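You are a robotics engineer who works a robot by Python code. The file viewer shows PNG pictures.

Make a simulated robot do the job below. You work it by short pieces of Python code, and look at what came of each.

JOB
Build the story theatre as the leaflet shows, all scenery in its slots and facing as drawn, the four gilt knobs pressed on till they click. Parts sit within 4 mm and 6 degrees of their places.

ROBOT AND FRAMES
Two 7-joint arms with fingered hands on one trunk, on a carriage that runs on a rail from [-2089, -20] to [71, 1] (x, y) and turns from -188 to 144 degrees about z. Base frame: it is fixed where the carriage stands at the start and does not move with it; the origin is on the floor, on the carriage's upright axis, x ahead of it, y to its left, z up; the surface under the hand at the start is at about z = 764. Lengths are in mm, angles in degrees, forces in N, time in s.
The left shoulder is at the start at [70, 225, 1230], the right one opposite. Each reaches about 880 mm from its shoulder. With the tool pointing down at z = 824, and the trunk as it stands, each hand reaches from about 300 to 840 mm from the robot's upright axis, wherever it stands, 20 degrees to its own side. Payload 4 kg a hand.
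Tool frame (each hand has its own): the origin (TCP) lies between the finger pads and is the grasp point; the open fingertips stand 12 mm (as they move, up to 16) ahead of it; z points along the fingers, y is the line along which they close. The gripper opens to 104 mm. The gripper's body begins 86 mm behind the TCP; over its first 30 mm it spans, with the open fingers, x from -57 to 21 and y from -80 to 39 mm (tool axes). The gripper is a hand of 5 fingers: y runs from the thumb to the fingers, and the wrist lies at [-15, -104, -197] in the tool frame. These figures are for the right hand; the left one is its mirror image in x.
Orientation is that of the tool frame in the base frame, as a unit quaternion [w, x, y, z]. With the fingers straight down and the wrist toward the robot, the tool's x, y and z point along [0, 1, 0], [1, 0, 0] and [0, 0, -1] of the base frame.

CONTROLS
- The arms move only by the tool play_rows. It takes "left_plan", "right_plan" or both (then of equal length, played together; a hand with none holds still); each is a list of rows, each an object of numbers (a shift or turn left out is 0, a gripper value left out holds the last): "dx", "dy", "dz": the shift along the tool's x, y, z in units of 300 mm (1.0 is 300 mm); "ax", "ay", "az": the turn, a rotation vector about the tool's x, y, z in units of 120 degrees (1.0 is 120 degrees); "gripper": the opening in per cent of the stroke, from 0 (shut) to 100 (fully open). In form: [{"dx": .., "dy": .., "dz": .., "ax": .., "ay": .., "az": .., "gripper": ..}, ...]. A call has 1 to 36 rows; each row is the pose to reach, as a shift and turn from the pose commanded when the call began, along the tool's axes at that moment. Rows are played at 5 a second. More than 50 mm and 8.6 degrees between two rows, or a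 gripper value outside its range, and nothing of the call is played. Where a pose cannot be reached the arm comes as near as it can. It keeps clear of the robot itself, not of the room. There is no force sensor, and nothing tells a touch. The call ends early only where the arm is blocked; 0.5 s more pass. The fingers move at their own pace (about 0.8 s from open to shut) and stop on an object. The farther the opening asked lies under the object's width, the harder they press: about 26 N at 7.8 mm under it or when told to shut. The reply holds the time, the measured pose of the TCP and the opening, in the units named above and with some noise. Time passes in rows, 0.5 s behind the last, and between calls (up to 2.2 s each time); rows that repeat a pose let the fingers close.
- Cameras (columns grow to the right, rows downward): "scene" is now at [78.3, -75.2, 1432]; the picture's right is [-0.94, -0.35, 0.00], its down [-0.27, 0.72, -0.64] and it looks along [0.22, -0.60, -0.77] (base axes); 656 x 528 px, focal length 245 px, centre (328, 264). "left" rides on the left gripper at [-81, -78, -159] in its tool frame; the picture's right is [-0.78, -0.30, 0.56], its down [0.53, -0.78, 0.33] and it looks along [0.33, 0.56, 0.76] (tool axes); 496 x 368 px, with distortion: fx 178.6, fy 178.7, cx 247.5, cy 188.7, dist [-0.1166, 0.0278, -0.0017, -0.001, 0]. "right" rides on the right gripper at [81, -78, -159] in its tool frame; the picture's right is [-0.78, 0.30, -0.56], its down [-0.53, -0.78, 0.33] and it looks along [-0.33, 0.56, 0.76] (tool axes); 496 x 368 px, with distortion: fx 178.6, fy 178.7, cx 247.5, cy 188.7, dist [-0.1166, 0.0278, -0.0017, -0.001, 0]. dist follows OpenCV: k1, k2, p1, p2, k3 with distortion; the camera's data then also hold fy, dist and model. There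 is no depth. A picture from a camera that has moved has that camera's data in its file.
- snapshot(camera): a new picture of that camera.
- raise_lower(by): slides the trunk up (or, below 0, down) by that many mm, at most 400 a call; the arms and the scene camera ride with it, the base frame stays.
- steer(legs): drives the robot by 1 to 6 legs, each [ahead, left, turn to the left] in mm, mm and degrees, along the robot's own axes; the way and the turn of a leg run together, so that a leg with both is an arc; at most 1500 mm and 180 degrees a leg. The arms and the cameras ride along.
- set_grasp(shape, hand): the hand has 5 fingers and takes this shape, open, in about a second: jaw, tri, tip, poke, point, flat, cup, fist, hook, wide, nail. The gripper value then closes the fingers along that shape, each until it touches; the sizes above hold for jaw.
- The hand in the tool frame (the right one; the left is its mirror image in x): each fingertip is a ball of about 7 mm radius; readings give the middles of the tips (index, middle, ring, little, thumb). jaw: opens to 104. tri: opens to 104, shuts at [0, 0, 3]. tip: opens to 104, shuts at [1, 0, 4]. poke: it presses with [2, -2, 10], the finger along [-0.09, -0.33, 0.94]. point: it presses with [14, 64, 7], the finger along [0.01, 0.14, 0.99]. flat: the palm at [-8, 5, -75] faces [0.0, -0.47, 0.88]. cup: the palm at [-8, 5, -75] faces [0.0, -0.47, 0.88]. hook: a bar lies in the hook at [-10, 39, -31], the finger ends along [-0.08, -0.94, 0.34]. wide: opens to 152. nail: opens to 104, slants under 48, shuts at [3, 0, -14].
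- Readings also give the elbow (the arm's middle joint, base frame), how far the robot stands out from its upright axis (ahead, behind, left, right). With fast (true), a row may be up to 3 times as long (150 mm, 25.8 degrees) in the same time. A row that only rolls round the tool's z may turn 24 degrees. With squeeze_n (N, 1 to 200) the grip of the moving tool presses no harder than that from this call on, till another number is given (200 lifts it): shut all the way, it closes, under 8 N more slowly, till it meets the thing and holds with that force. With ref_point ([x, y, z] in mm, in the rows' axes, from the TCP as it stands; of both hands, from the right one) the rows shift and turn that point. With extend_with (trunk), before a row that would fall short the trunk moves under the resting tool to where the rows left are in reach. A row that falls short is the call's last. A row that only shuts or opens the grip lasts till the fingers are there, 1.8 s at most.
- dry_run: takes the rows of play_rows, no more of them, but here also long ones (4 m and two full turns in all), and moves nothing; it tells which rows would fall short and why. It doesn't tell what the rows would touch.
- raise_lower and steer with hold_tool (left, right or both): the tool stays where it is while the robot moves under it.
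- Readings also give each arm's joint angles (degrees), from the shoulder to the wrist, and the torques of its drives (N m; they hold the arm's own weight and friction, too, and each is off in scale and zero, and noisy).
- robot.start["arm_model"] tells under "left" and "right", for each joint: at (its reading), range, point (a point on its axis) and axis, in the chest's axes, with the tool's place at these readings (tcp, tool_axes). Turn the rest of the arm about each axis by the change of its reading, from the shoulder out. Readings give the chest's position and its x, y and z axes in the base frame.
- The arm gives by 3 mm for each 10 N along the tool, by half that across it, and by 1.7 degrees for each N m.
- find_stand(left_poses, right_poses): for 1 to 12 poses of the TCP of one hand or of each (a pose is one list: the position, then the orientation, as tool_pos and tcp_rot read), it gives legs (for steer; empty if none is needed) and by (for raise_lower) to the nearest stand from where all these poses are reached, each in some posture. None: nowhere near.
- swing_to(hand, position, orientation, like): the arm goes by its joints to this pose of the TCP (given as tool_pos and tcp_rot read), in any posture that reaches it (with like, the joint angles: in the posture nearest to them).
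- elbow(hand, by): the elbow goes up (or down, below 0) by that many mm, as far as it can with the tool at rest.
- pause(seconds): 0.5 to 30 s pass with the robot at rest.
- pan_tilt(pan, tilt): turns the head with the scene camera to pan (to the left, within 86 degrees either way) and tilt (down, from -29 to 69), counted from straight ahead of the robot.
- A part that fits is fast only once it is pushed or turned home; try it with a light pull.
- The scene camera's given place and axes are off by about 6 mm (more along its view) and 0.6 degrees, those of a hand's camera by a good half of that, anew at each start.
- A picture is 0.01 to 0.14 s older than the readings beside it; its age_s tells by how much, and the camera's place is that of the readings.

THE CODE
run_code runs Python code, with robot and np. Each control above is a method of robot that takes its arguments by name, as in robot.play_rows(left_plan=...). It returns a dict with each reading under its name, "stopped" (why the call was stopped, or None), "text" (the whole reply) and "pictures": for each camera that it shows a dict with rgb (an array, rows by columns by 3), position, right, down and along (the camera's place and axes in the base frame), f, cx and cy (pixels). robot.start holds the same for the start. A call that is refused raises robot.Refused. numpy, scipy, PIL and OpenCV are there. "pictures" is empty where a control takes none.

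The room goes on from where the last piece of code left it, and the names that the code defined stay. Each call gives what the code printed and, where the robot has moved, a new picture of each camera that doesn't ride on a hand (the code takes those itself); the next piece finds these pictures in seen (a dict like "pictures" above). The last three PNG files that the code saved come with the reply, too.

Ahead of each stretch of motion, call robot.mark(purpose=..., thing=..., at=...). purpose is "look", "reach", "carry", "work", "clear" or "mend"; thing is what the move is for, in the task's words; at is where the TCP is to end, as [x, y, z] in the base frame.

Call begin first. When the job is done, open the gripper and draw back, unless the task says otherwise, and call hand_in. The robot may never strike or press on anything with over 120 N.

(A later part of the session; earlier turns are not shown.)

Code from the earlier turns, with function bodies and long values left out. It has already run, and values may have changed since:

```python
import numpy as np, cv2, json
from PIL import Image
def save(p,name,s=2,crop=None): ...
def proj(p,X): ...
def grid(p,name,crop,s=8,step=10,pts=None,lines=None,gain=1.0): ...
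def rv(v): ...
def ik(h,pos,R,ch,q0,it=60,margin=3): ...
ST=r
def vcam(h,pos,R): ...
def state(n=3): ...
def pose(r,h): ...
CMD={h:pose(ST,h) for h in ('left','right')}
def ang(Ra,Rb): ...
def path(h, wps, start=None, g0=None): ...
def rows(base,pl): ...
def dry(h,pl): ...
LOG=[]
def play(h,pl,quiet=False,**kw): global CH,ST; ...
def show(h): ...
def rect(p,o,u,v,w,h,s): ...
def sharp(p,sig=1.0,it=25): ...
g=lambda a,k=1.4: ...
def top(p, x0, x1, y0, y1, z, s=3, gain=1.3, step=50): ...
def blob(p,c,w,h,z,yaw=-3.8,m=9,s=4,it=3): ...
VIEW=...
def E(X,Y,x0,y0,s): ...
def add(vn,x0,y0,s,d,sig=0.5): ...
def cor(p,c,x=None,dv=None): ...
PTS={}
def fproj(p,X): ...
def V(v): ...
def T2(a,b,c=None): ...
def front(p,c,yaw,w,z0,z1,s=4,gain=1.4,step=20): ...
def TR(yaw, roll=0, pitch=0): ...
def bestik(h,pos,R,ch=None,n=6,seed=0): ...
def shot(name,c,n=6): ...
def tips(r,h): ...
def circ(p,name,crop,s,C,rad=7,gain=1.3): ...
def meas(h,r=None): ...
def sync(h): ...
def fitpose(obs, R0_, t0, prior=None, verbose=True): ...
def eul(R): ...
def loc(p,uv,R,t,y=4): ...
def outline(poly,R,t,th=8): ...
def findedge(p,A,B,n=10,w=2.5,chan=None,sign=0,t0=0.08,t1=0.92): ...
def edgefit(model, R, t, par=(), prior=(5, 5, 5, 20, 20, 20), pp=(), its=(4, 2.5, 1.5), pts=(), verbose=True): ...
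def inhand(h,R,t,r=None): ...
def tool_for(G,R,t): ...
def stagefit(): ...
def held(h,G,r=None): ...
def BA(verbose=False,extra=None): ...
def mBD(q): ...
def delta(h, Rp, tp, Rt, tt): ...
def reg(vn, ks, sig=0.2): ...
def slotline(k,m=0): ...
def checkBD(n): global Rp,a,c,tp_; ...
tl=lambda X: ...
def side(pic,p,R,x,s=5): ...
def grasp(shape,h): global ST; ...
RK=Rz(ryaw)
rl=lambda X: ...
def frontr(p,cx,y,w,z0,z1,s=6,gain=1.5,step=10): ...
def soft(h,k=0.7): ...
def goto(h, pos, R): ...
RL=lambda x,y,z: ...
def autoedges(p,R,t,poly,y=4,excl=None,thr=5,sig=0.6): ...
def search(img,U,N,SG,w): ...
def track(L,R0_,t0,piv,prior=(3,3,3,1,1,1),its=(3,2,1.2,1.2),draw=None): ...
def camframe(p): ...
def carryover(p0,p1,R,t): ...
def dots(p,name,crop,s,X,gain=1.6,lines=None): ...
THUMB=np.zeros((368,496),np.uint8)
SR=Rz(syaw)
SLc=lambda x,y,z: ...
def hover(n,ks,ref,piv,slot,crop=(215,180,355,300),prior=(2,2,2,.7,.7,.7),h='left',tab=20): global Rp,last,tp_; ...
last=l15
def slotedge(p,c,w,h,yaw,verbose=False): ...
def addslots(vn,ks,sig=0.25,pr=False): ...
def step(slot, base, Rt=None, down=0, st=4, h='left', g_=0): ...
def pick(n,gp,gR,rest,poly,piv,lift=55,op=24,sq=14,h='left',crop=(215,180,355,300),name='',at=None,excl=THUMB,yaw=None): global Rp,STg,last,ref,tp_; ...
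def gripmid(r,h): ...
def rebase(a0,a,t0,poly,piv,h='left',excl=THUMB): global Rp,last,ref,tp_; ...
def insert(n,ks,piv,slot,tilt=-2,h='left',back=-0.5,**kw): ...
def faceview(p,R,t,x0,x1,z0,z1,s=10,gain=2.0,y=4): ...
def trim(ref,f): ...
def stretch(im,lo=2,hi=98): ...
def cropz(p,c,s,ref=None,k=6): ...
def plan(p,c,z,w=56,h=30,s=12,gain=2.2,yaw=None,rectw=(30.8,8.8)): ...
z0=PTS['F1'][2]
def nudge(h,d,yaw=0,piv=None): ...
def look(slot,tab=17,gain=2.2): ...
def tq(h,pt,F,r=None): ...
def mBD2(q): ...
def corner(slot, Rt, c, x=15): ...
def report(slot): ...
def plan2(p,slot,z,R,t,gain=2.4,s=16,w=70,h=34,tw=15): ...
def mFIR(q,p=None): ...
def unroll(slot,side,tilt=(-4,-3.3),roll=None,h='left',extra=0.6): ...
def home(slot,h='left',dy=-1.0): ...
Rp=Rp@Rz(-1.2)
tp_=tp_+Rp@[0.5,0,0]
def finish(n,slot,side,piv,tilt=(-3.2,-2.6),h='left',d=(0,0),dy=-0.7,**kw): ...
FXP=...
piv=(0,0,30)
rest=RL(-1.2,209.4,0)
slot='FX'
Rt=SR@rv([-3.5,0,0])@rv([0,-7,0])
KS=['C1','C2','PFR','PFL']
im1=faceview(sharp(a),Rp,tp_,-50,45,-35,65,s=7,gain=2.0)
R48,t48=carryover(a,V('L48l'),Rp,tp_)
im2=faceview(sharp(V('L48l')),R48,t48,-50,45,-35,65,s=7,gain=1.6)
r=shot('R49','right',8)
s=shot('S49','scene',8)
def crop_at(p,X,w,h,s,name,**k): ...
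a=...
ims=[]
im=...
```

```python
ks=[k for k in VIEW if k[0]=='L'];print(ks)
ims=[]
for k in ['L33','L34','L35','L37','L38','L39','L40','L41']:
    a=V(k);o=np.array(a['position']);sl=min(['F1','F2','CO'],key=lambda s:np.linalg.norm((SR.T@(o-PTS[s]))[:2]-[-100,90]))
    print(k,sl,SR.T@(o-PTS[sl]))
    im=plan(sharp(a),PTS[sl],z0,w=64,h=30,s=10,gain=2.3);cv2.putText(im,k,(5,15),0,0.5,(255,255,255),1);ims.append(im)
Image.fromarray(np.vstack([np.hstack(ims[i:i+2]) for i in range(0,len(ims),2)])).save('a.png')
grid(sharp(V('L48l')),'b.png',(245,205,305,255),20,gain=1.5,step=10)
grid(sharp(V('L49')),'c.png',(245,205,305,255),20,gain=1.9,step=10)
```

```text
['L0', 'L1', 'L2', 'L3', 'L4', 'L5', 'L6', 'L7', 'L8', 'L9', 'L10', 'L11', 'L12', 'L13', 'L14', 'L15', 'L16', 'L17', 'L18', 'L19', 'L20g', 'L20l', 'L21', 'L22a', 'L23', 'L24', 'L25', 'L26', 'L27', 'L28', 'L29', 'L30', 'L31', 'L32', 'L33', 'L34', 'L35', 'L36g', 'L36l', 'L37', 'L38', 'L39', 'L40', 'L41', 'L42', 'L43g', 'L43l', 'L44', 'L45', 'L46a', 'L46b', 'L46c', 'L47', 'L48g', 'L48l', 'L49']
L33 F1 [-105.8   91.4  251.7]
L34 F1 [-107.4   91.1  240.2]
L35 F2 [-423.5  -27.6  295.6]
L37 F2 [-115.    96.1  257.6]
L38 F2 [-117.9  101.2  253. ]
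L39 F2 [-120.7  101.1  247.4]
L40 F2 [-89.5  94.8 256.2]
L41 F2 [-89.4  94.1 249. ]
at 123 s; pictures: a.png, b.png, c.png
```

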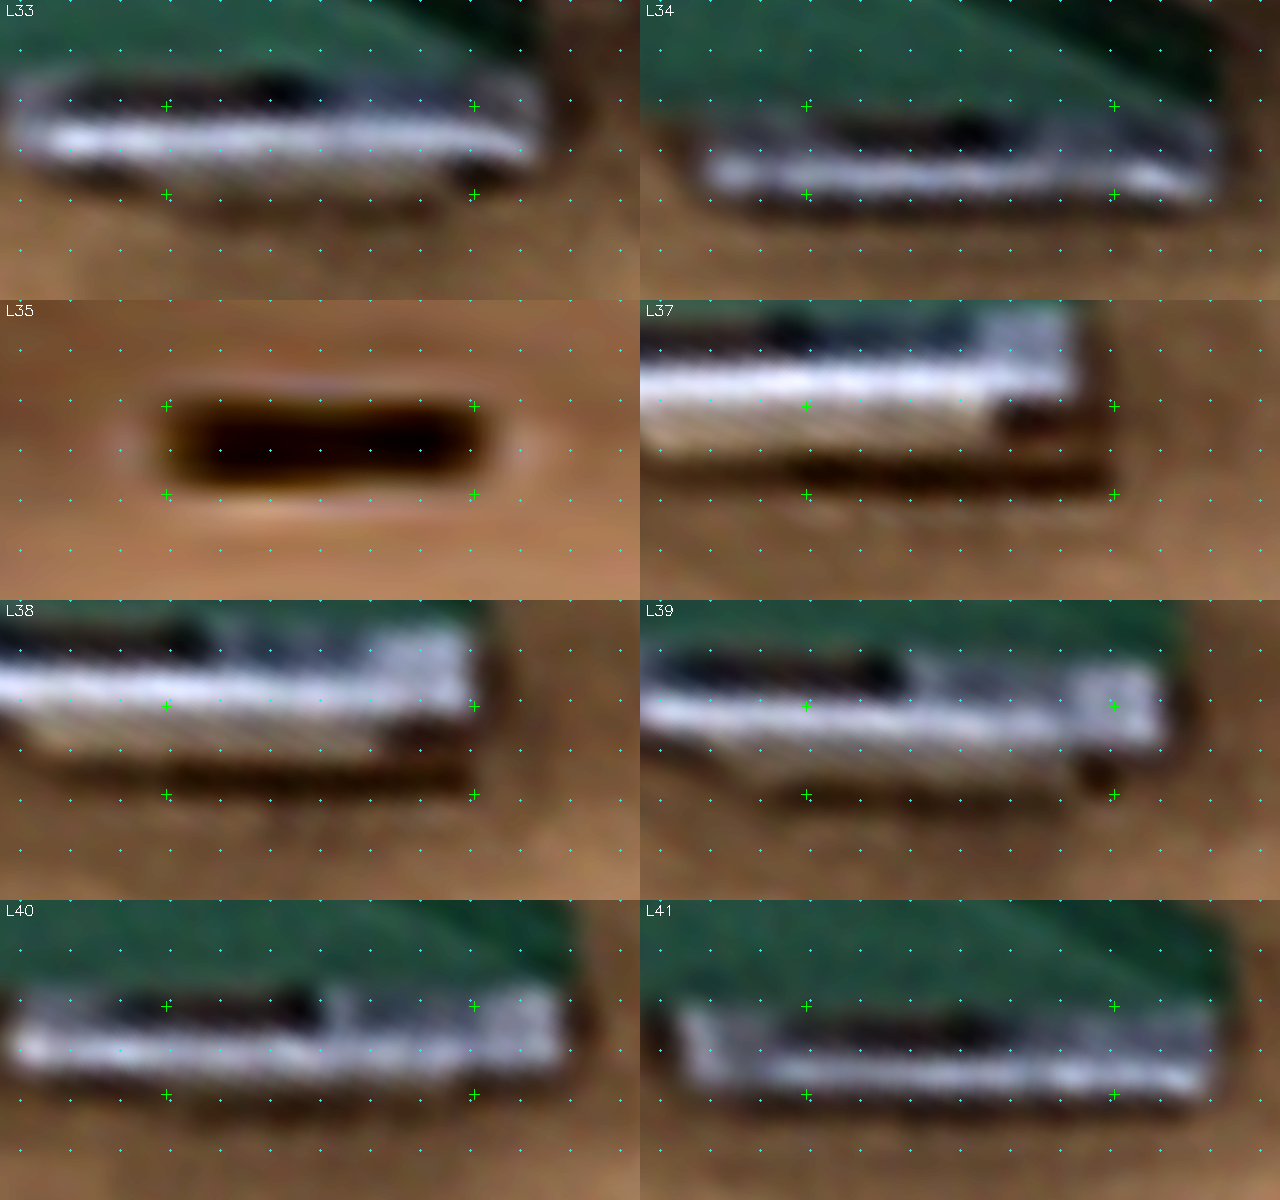

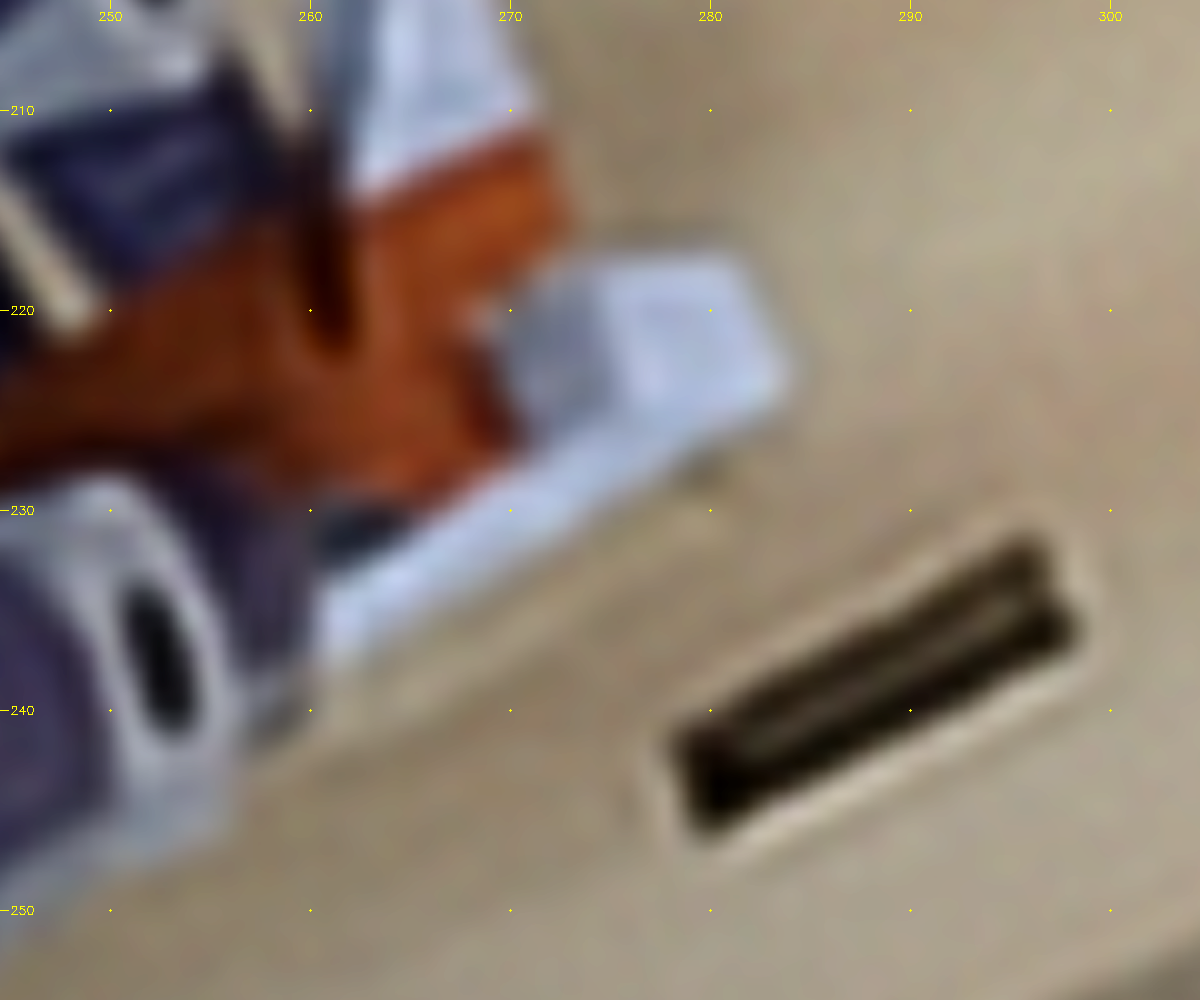

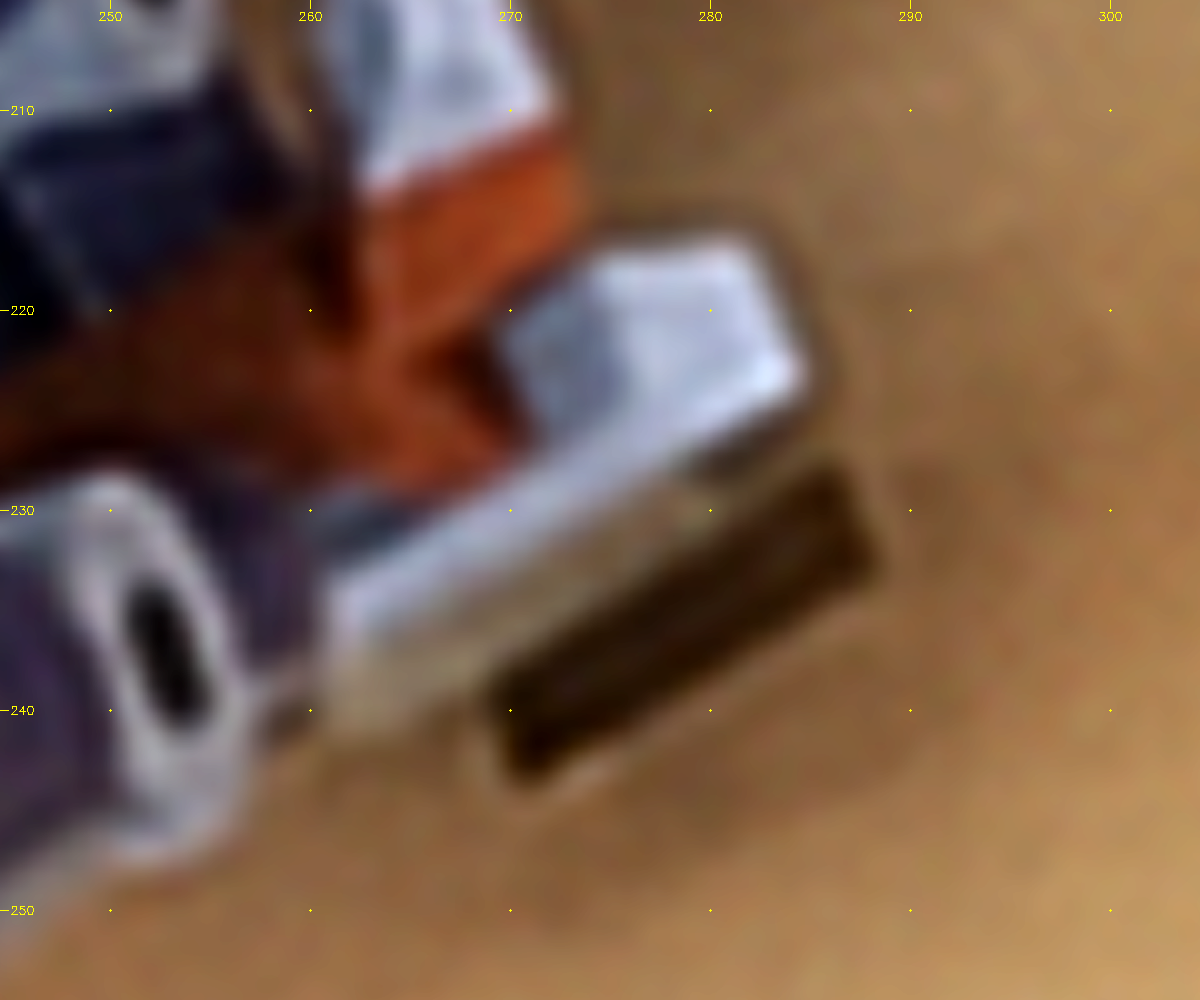

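```python
def box(R,t,x0,x1,y0,y1,za,zb):
    P_=lambda x,y,z:R@[x,y,z]+t
    return [[P_(x0,y0,z),P_(x1,y0,z),P_(x1,y1,z),P_(x0,y1,z),P_(x0,y0,z)] for z in(za,zb)]+[[P_(x,y,za),P_(x,y,zb)] for x in(x0,x1) for y in(y0,y1)]
L=box(Rp,tp_,-24,22,-4,4,0,9)+[[Rp@[x,4,z]+tp_ for x,z in((15,0),(15,-10),(-15,-10),(-15,0))]]+[[Rp@[x,y,z]+tp_ for x,y,z in((-38,-4,52),(-38,4,52),(-34,4,36),(-34,-4,36),(-38,-4,52))]]
grid(sharp(V('L49')),'a.png',(245,190,305,255),18,gain=1.9,step=10,lines=L)
R0=RK@rv([2.2,0,0]);t0=rest+R0@[0,0,8]-[0,0,8]
L=box(R0,t0,-24,22,-4,4,0,9)+[[R0@[x,y,z]+t0 for x,y,z in((-38,-4,52),(-38,4,52),(-34,4,36),(-34,-4,36),(-38,-4,52))]]
grid(sharp(V('L48g')),'b.png',(245,190,305,255),18,gain=1.6,step=10,lines=L)
```

```text
at 123 s; pictures: a.png, b.png
```

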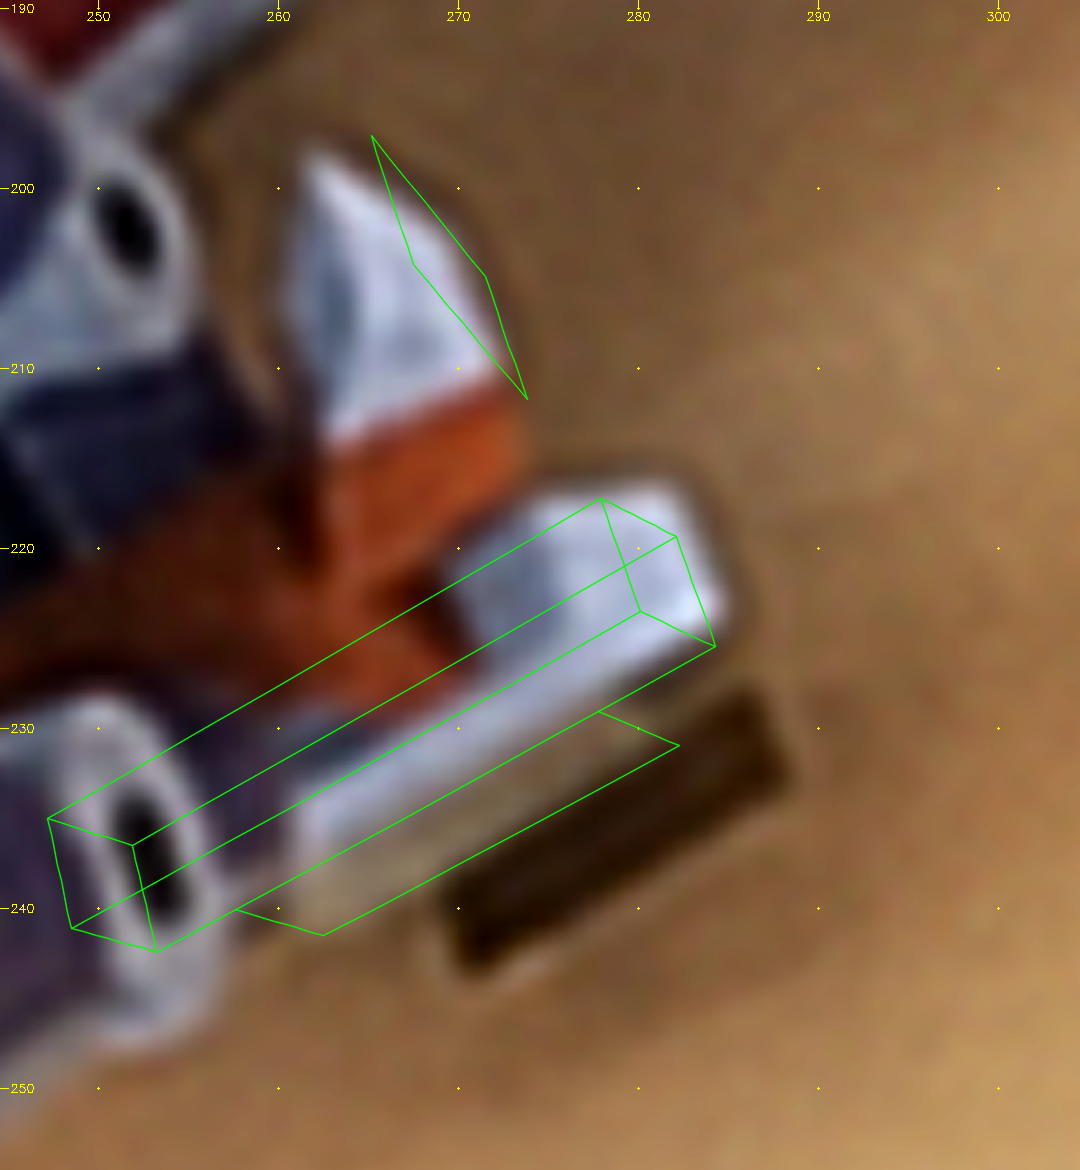

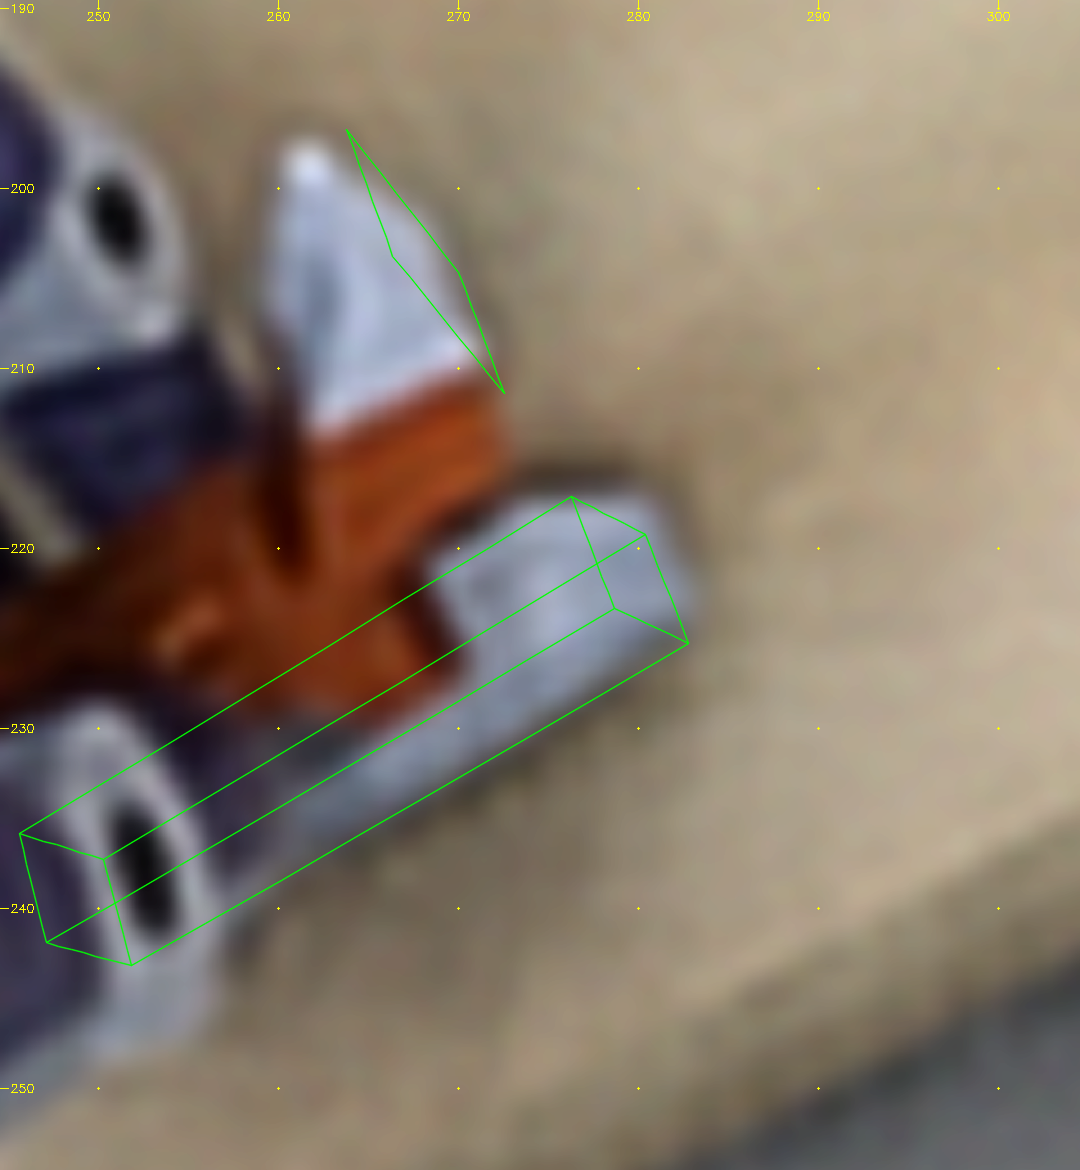

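```python
TD=11;tp_=tp_+Rp@[0,-0.6,0.5]
ref=autoedges(last,Rp,tp_,[(-45,-1),(10,-1),(10,44),(-22,44),(-26,62),(-45,64)],excl=THUMB,thr=7)
w=delta('left',Rp,tp_,Rt,corner(slot,Rt,(-12.8,0,1.5),-15));print(w[0]-CMD['left'][0])
play('left',path('left',[(*w,0,6)]))
hover('50',KS,ref,piv,slot,prior=(3,2,4,.3,.3,.3));report(slot)
Image.fromarray(plan2(sharp(last),slot,z0,Rp,tp_)).save('b.png')
```

```text
[  2.6   0.3 -10.7]
left t 124.2 pos [ 337.8 -375.4  843. ] err [-1.4 -0.4  3.1] rot err [0.02, -0.0, -0.04] open 4.3 q [45.8, 57.1, -107.4, 119.9, -18.5, -68.0, 94.7] tq [6.06, 3.59, 2.23, 4.15, -0.92, -0.15, 0.06] elb [583.9, -157.3, 1180.7] chestz 1327.6
L50 dv [0.13, 0.67, -0.13, 0.04, -0.03, -0.04] res 0.11
track [(157, 158, 0.29)] x [-1.07, 0.51, 1.86, 0.77, -0.12, 0.1]
piece eul [ 1.4 -4.6 -6.5] base offset [ 0.2  0.  16.6] tab end offset [ 2.6 -1.5 -3.2]
low corners [array([16.4, -0.3,  7.4]), array([-13.4,  -1.3,   4. ])]
at 124 s; pictures: scene, a.png, b.png
```

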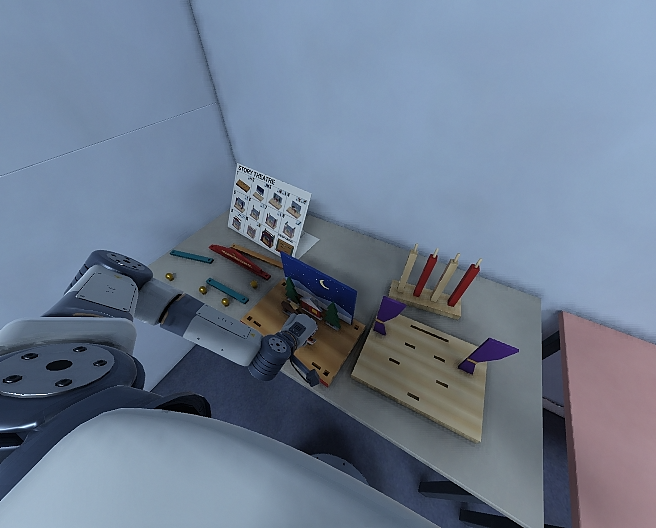

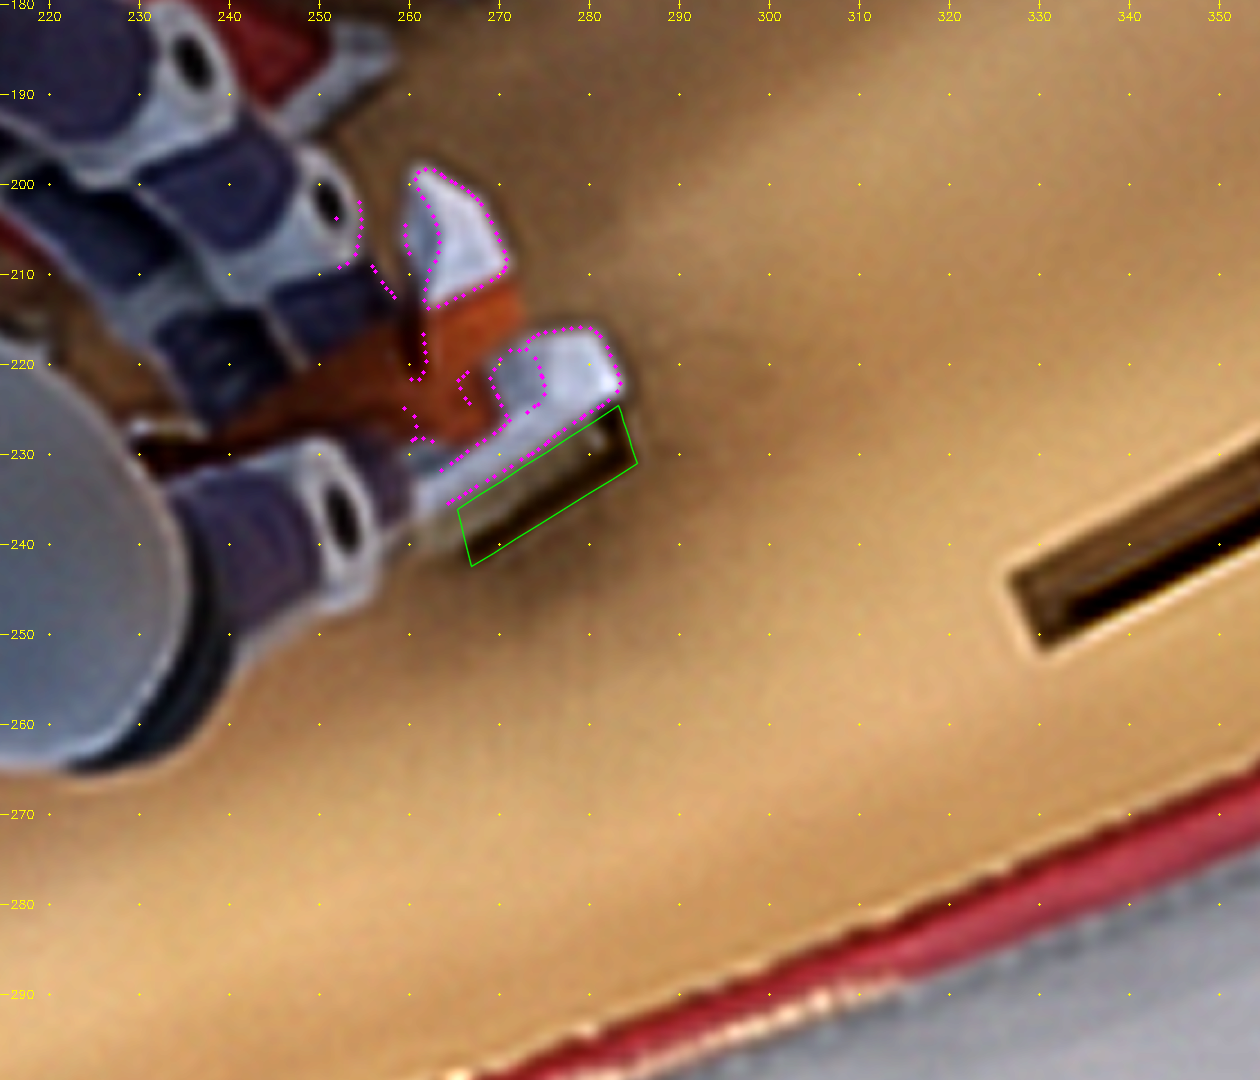

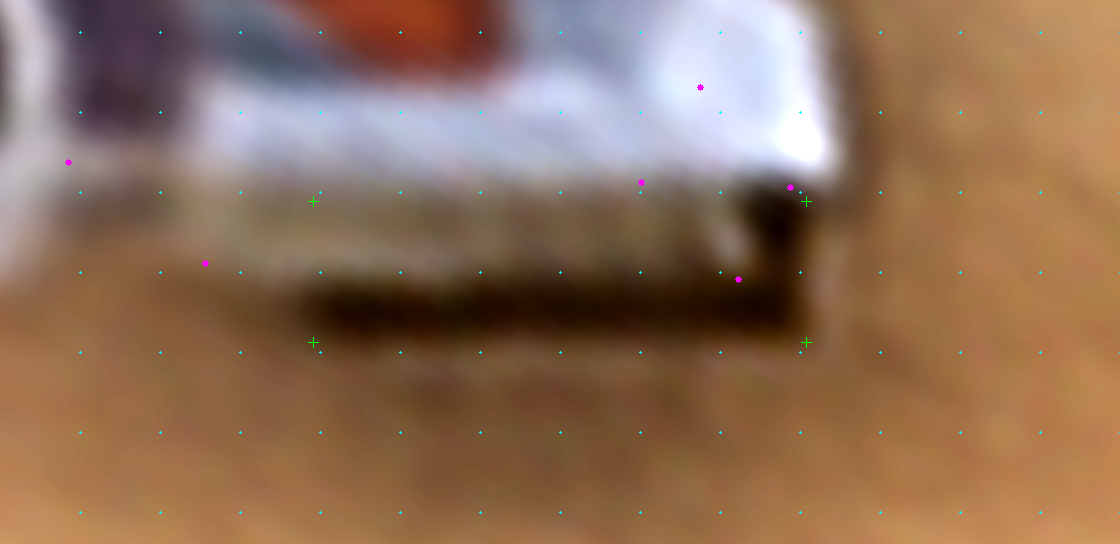

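```python
print(tq('left',tp_,[0,0,5]),ST['left_fingertips'])
s2=shot('S50','scene',8)
u=proj(s2,PTS['FX']+[40,-30,50])[0];c=(int(u[0]-45),int(u[1]-40),int(u[0]+45),int(u[1]+40))
grid(V('S49'),'a.png',c,7,gain=1.8);A_=np.array(Image.open('a.png'));grid(s2,'a.png',c,7,gain=1.8);Image.fromarray(np.hstack([A_,np.array(Image.open('a.png'))])).save('a.png')
save(last,'b.png',2.4)
im1=faceview(sharp(last),Rp,tp_,-50,45,-35,65,s=9,gain=2.2);Image.fromarray(im1).save('c.png')
```

```text
[-1.7 -0.  -1.4 -1.   0.6  0.2 -0. ] [[-8.4, 9.6, 4.3], [9.0, 9.2, 3.8], [25.2, -3.3, -64.9], [36.8, -5.9, -71.4], [-0.9, -8.4, 2.9]]
at 124 s; pictures: a.png, b.png, c.png
```

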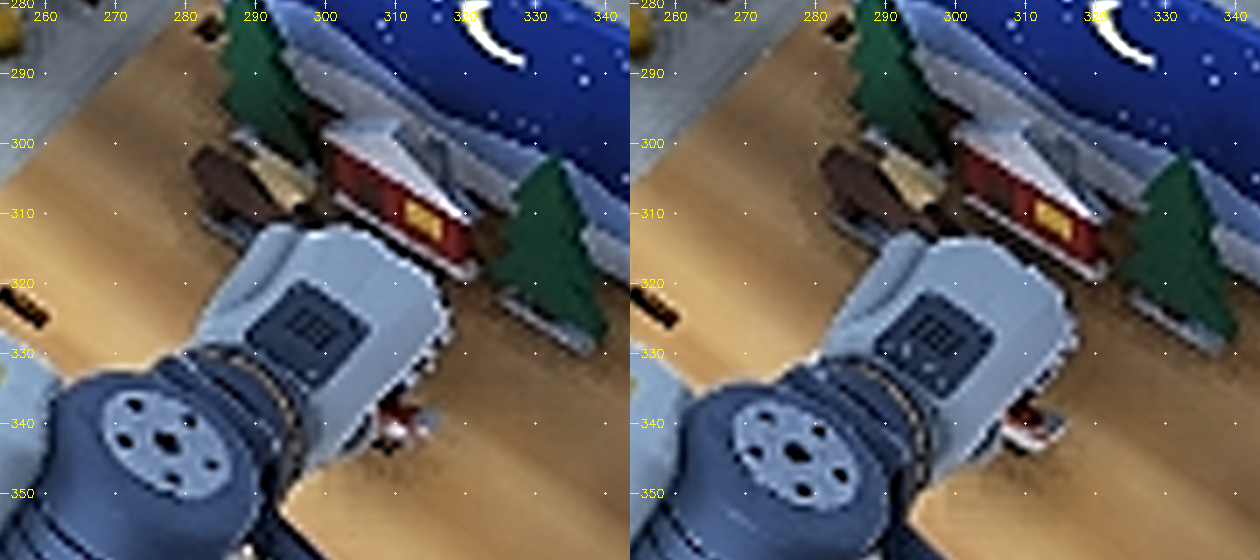

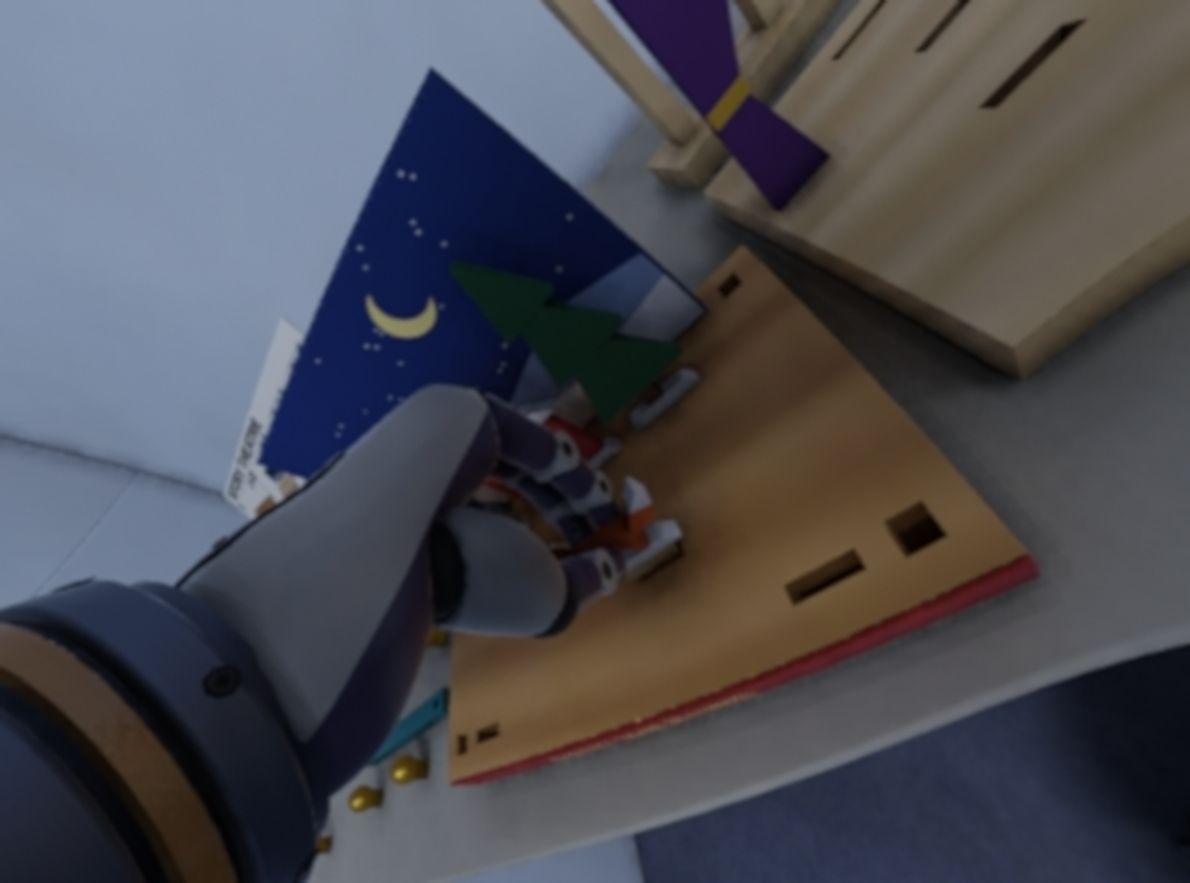

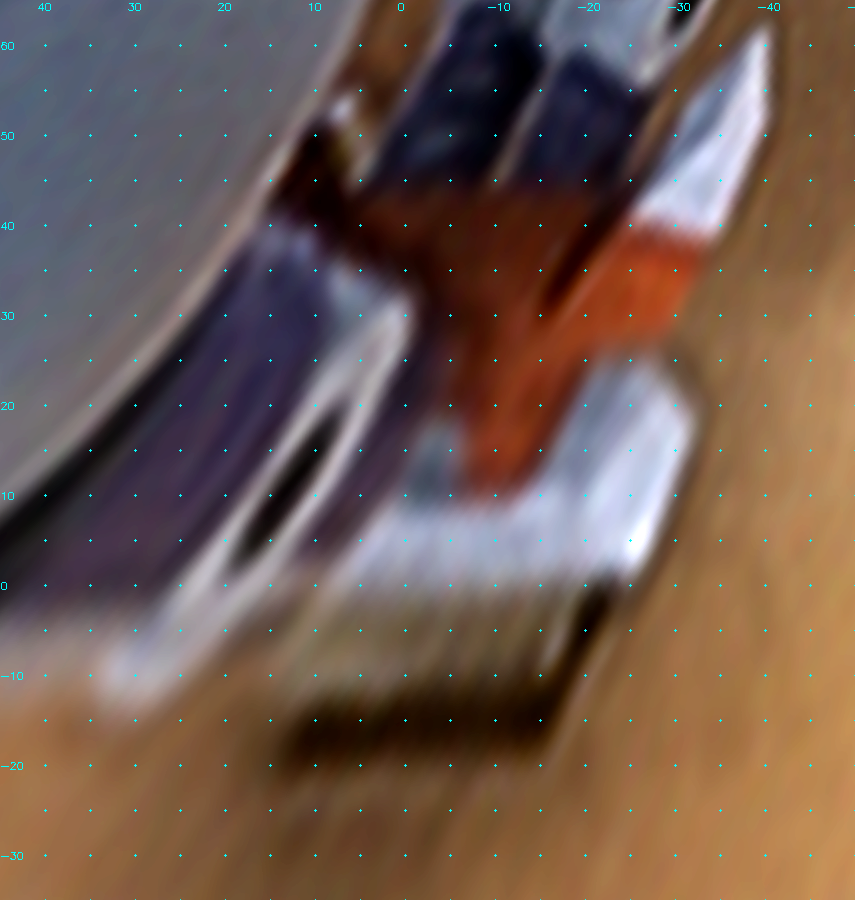

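```python
w=delta('left',Rp,tp_,Rt,corner(slot,Rt,(-12.8,0.3,4.0),-15));print(w[0]-CMD['left'][0])
play('left',path('left',[(*w,0,6),(w[0]-[0,0,2.5],w[1],0,6)]))
hover('51',KS,ref,piv,slot,prior=(3,2,4,.3,.3,.3));report(slot)
Image.fromarray(plan2(sharp(last),slot,z0,Rp,tp_)).save('b.png')
```

```text
[0.4 0.4 0.2]
left t 124.9 pos [ 337.8 -375.   842.9] err [-1.8 -0.4  5.3] rot err [-0.28, -0.22, -0.15] open 4.5 q [46.4, 57.2, -107.6, 119.8, -17.4, -67.0, 93.0] tq [4.37, 2.77, 1.39, 2.91, -0.02, 0.27, 0.04] elb [583.3, -158.1, 1185.8] chestz 1330.1
L51 dv [-1.18, 0.59, -0.61, 0.05, 0.07, 0.0] res 0.17
track [(156, 158, 0.41)] x [-2.07, 0.78, 0.78, 0.67, -0.02, 0.08]
piece eul [ 1.  -5.7 -6.5] base offset [ 1.1  0.2 16.4] tab end offset [ 3.4 -1.8 -3.4]
low corners [array([17.3, -0.5,  7.2]), array([-12.5,  -1.3,   3.8])]
at 125 s; pictures: scene, a.png, b.png
```

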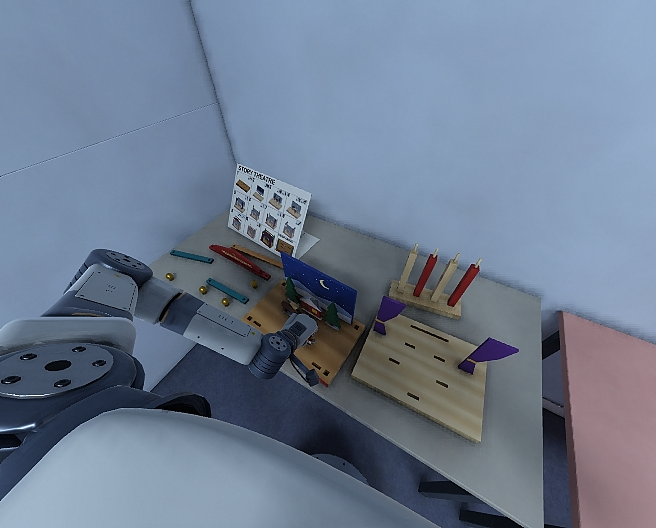

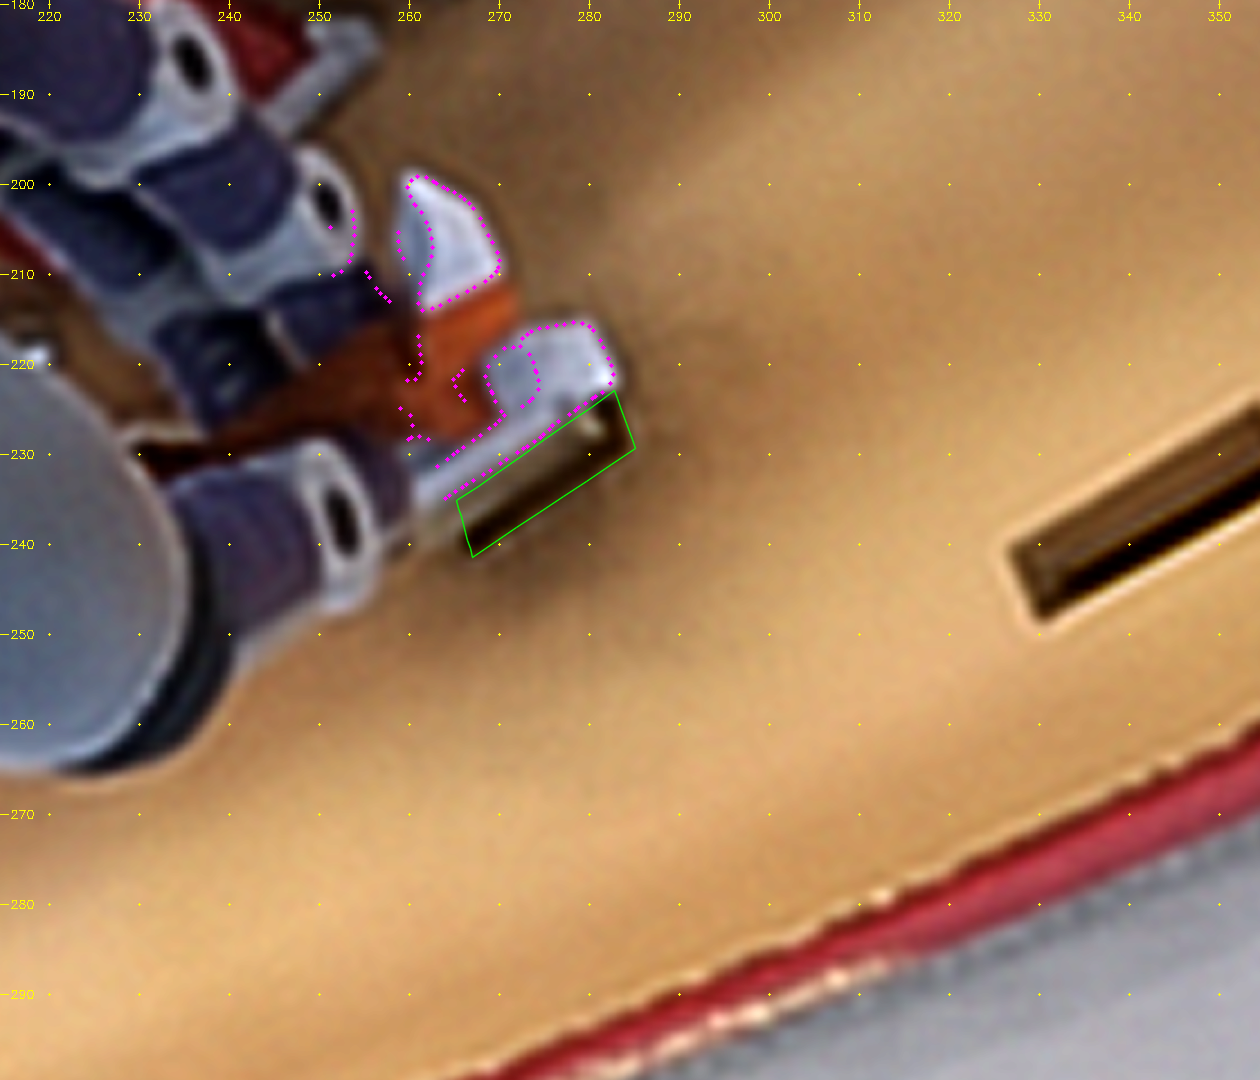

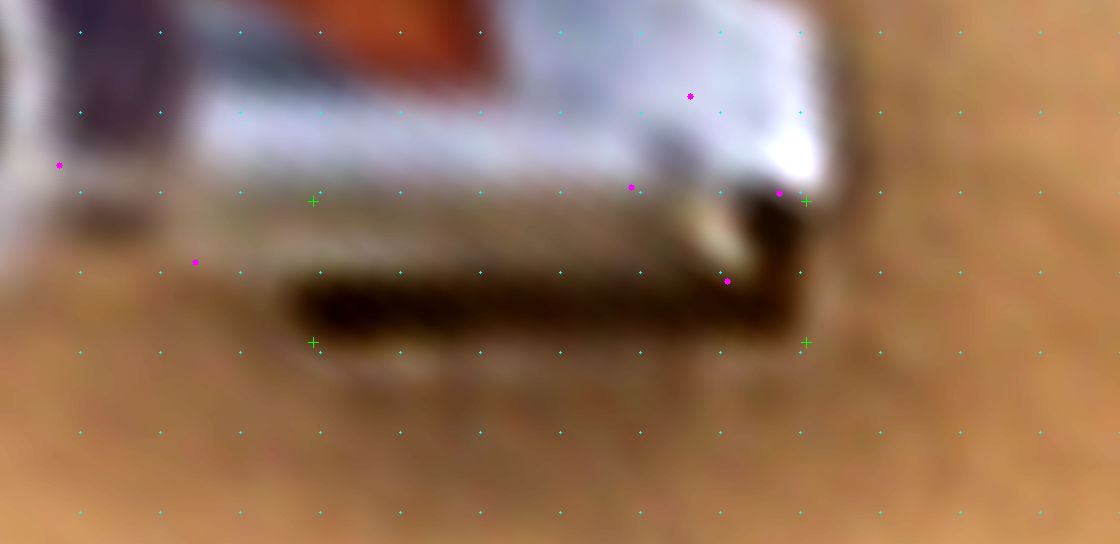

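```python
a47=V('L47');e=RL(-1.2,209.1,0)
A_=faceview(sharp(a47),RK,e,-48,42,-8,72,s=7,gain=1.7)
B_=faceview(sharp(V('L48g')),RK,e,-48,42,-8,72,s=7,gain=1.7)
C_=faceview(sharp(last),Rp,tp_,-48,42,-22,58,s=7,gain=2.1)
R2=Rp@rv([-7,0,0]);t2=tp_+Rp@[0,0,0]
D_=faceview(sharp(last),R2,t2,-48,42,-22,58,s=7,gain=2.1)
Image.fromarray(np.vstack([np.hstack([A_,B_]),np.hstack([C_,D_])])).save('a.png')
for k in('L47','L48g'): print(k,RK.T@(np.array(V(k)['position'])-e))
print(Rp.T@(np.array(last['position'])-tp_))
r=V('R49');u=proj(r,e+[0,0,30])[0];print(u,[k for k in VIEW if k[0]=='R'])
```

```text
L47 [-97.2  81.1 214.6]
L48g [-93.3  82.2 175.7]
[-95.8  86.8 173.9]
[ 56.6 166.7] ['R0', 'R1', 'R5', 'R6', 'R7', 'R8', 'R13', 'R15', 'R19', 'R49']
at 125 s; pictures: a.png
```

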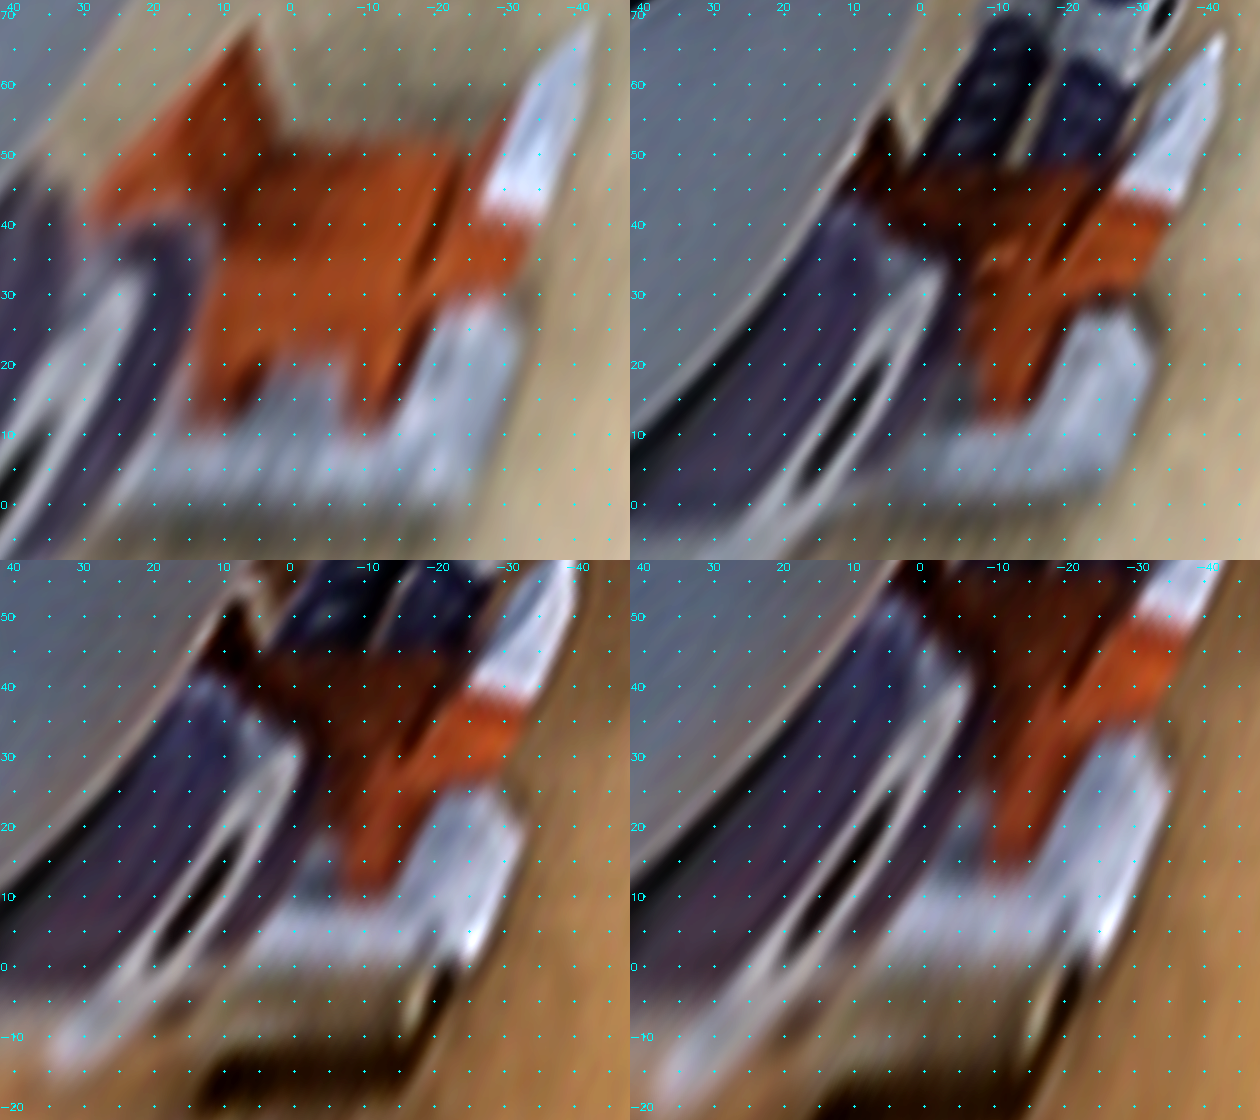

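```python
TD=17
Ra=SR@rv([-3.2,0,0])@rv([0,-6.5,0]);c=SR.T@(tp_+Rp@[-15,0,-TD]-PTS[slot]);print(c)
w=delta('left',Rp,tp_,Ra,corner(slot,Ra,(-13.2,0.3,c[2]),-15));w=(w[0]+[0,0,4.8],w[1]);print(w[0]-CMD['left'][0])
play('left',path('left',[(*w,0,6)]))
hover('52',KS,ref,piv,slot,prior=(3,2,4,.3,.3,.3));report(slot)
Image.fromarray(plan2(sharp(last),slot,z0,Rp,tp_)).save('b.png')
```

```text
[-11.8  -1.9  -2.1]
[-1.3 -0.2  5.1]
left t 125.5 pos [ 336.2 -373.1  842.2] err [-2.1  1.7 -0.5] rot err [0.01, -0.29, 0.19] open 4.5 q [48.0, 57.4, -107.5, 120.3, -12.9, -65.7, 90.0] tq [7.88, 2.8, 3.08, 4.71, -0.94, -0.25, -0.04] elb [586.3, -165.4, 1191.1] chestz 1328.2
L52 dv [-0.18, 0.43, -0.52, 0.04, 0.07, 0.04] res 0.06
track [(158, 158, 0.35)] x [0.86, -1.41, -0.68, -0.33, 0.1, -0.18]
piece eul [-0.4 -2.  -7.8] base offset [ 2.6  1.4 16. ] tab end offset [ 5.3  0.7 -3.8]
low corners [array([19.8,  0.8,  1.2]), array([-10. ,   0.8,  -2.8])]
at 126 s; pictures: scene, a.png, b.png
```

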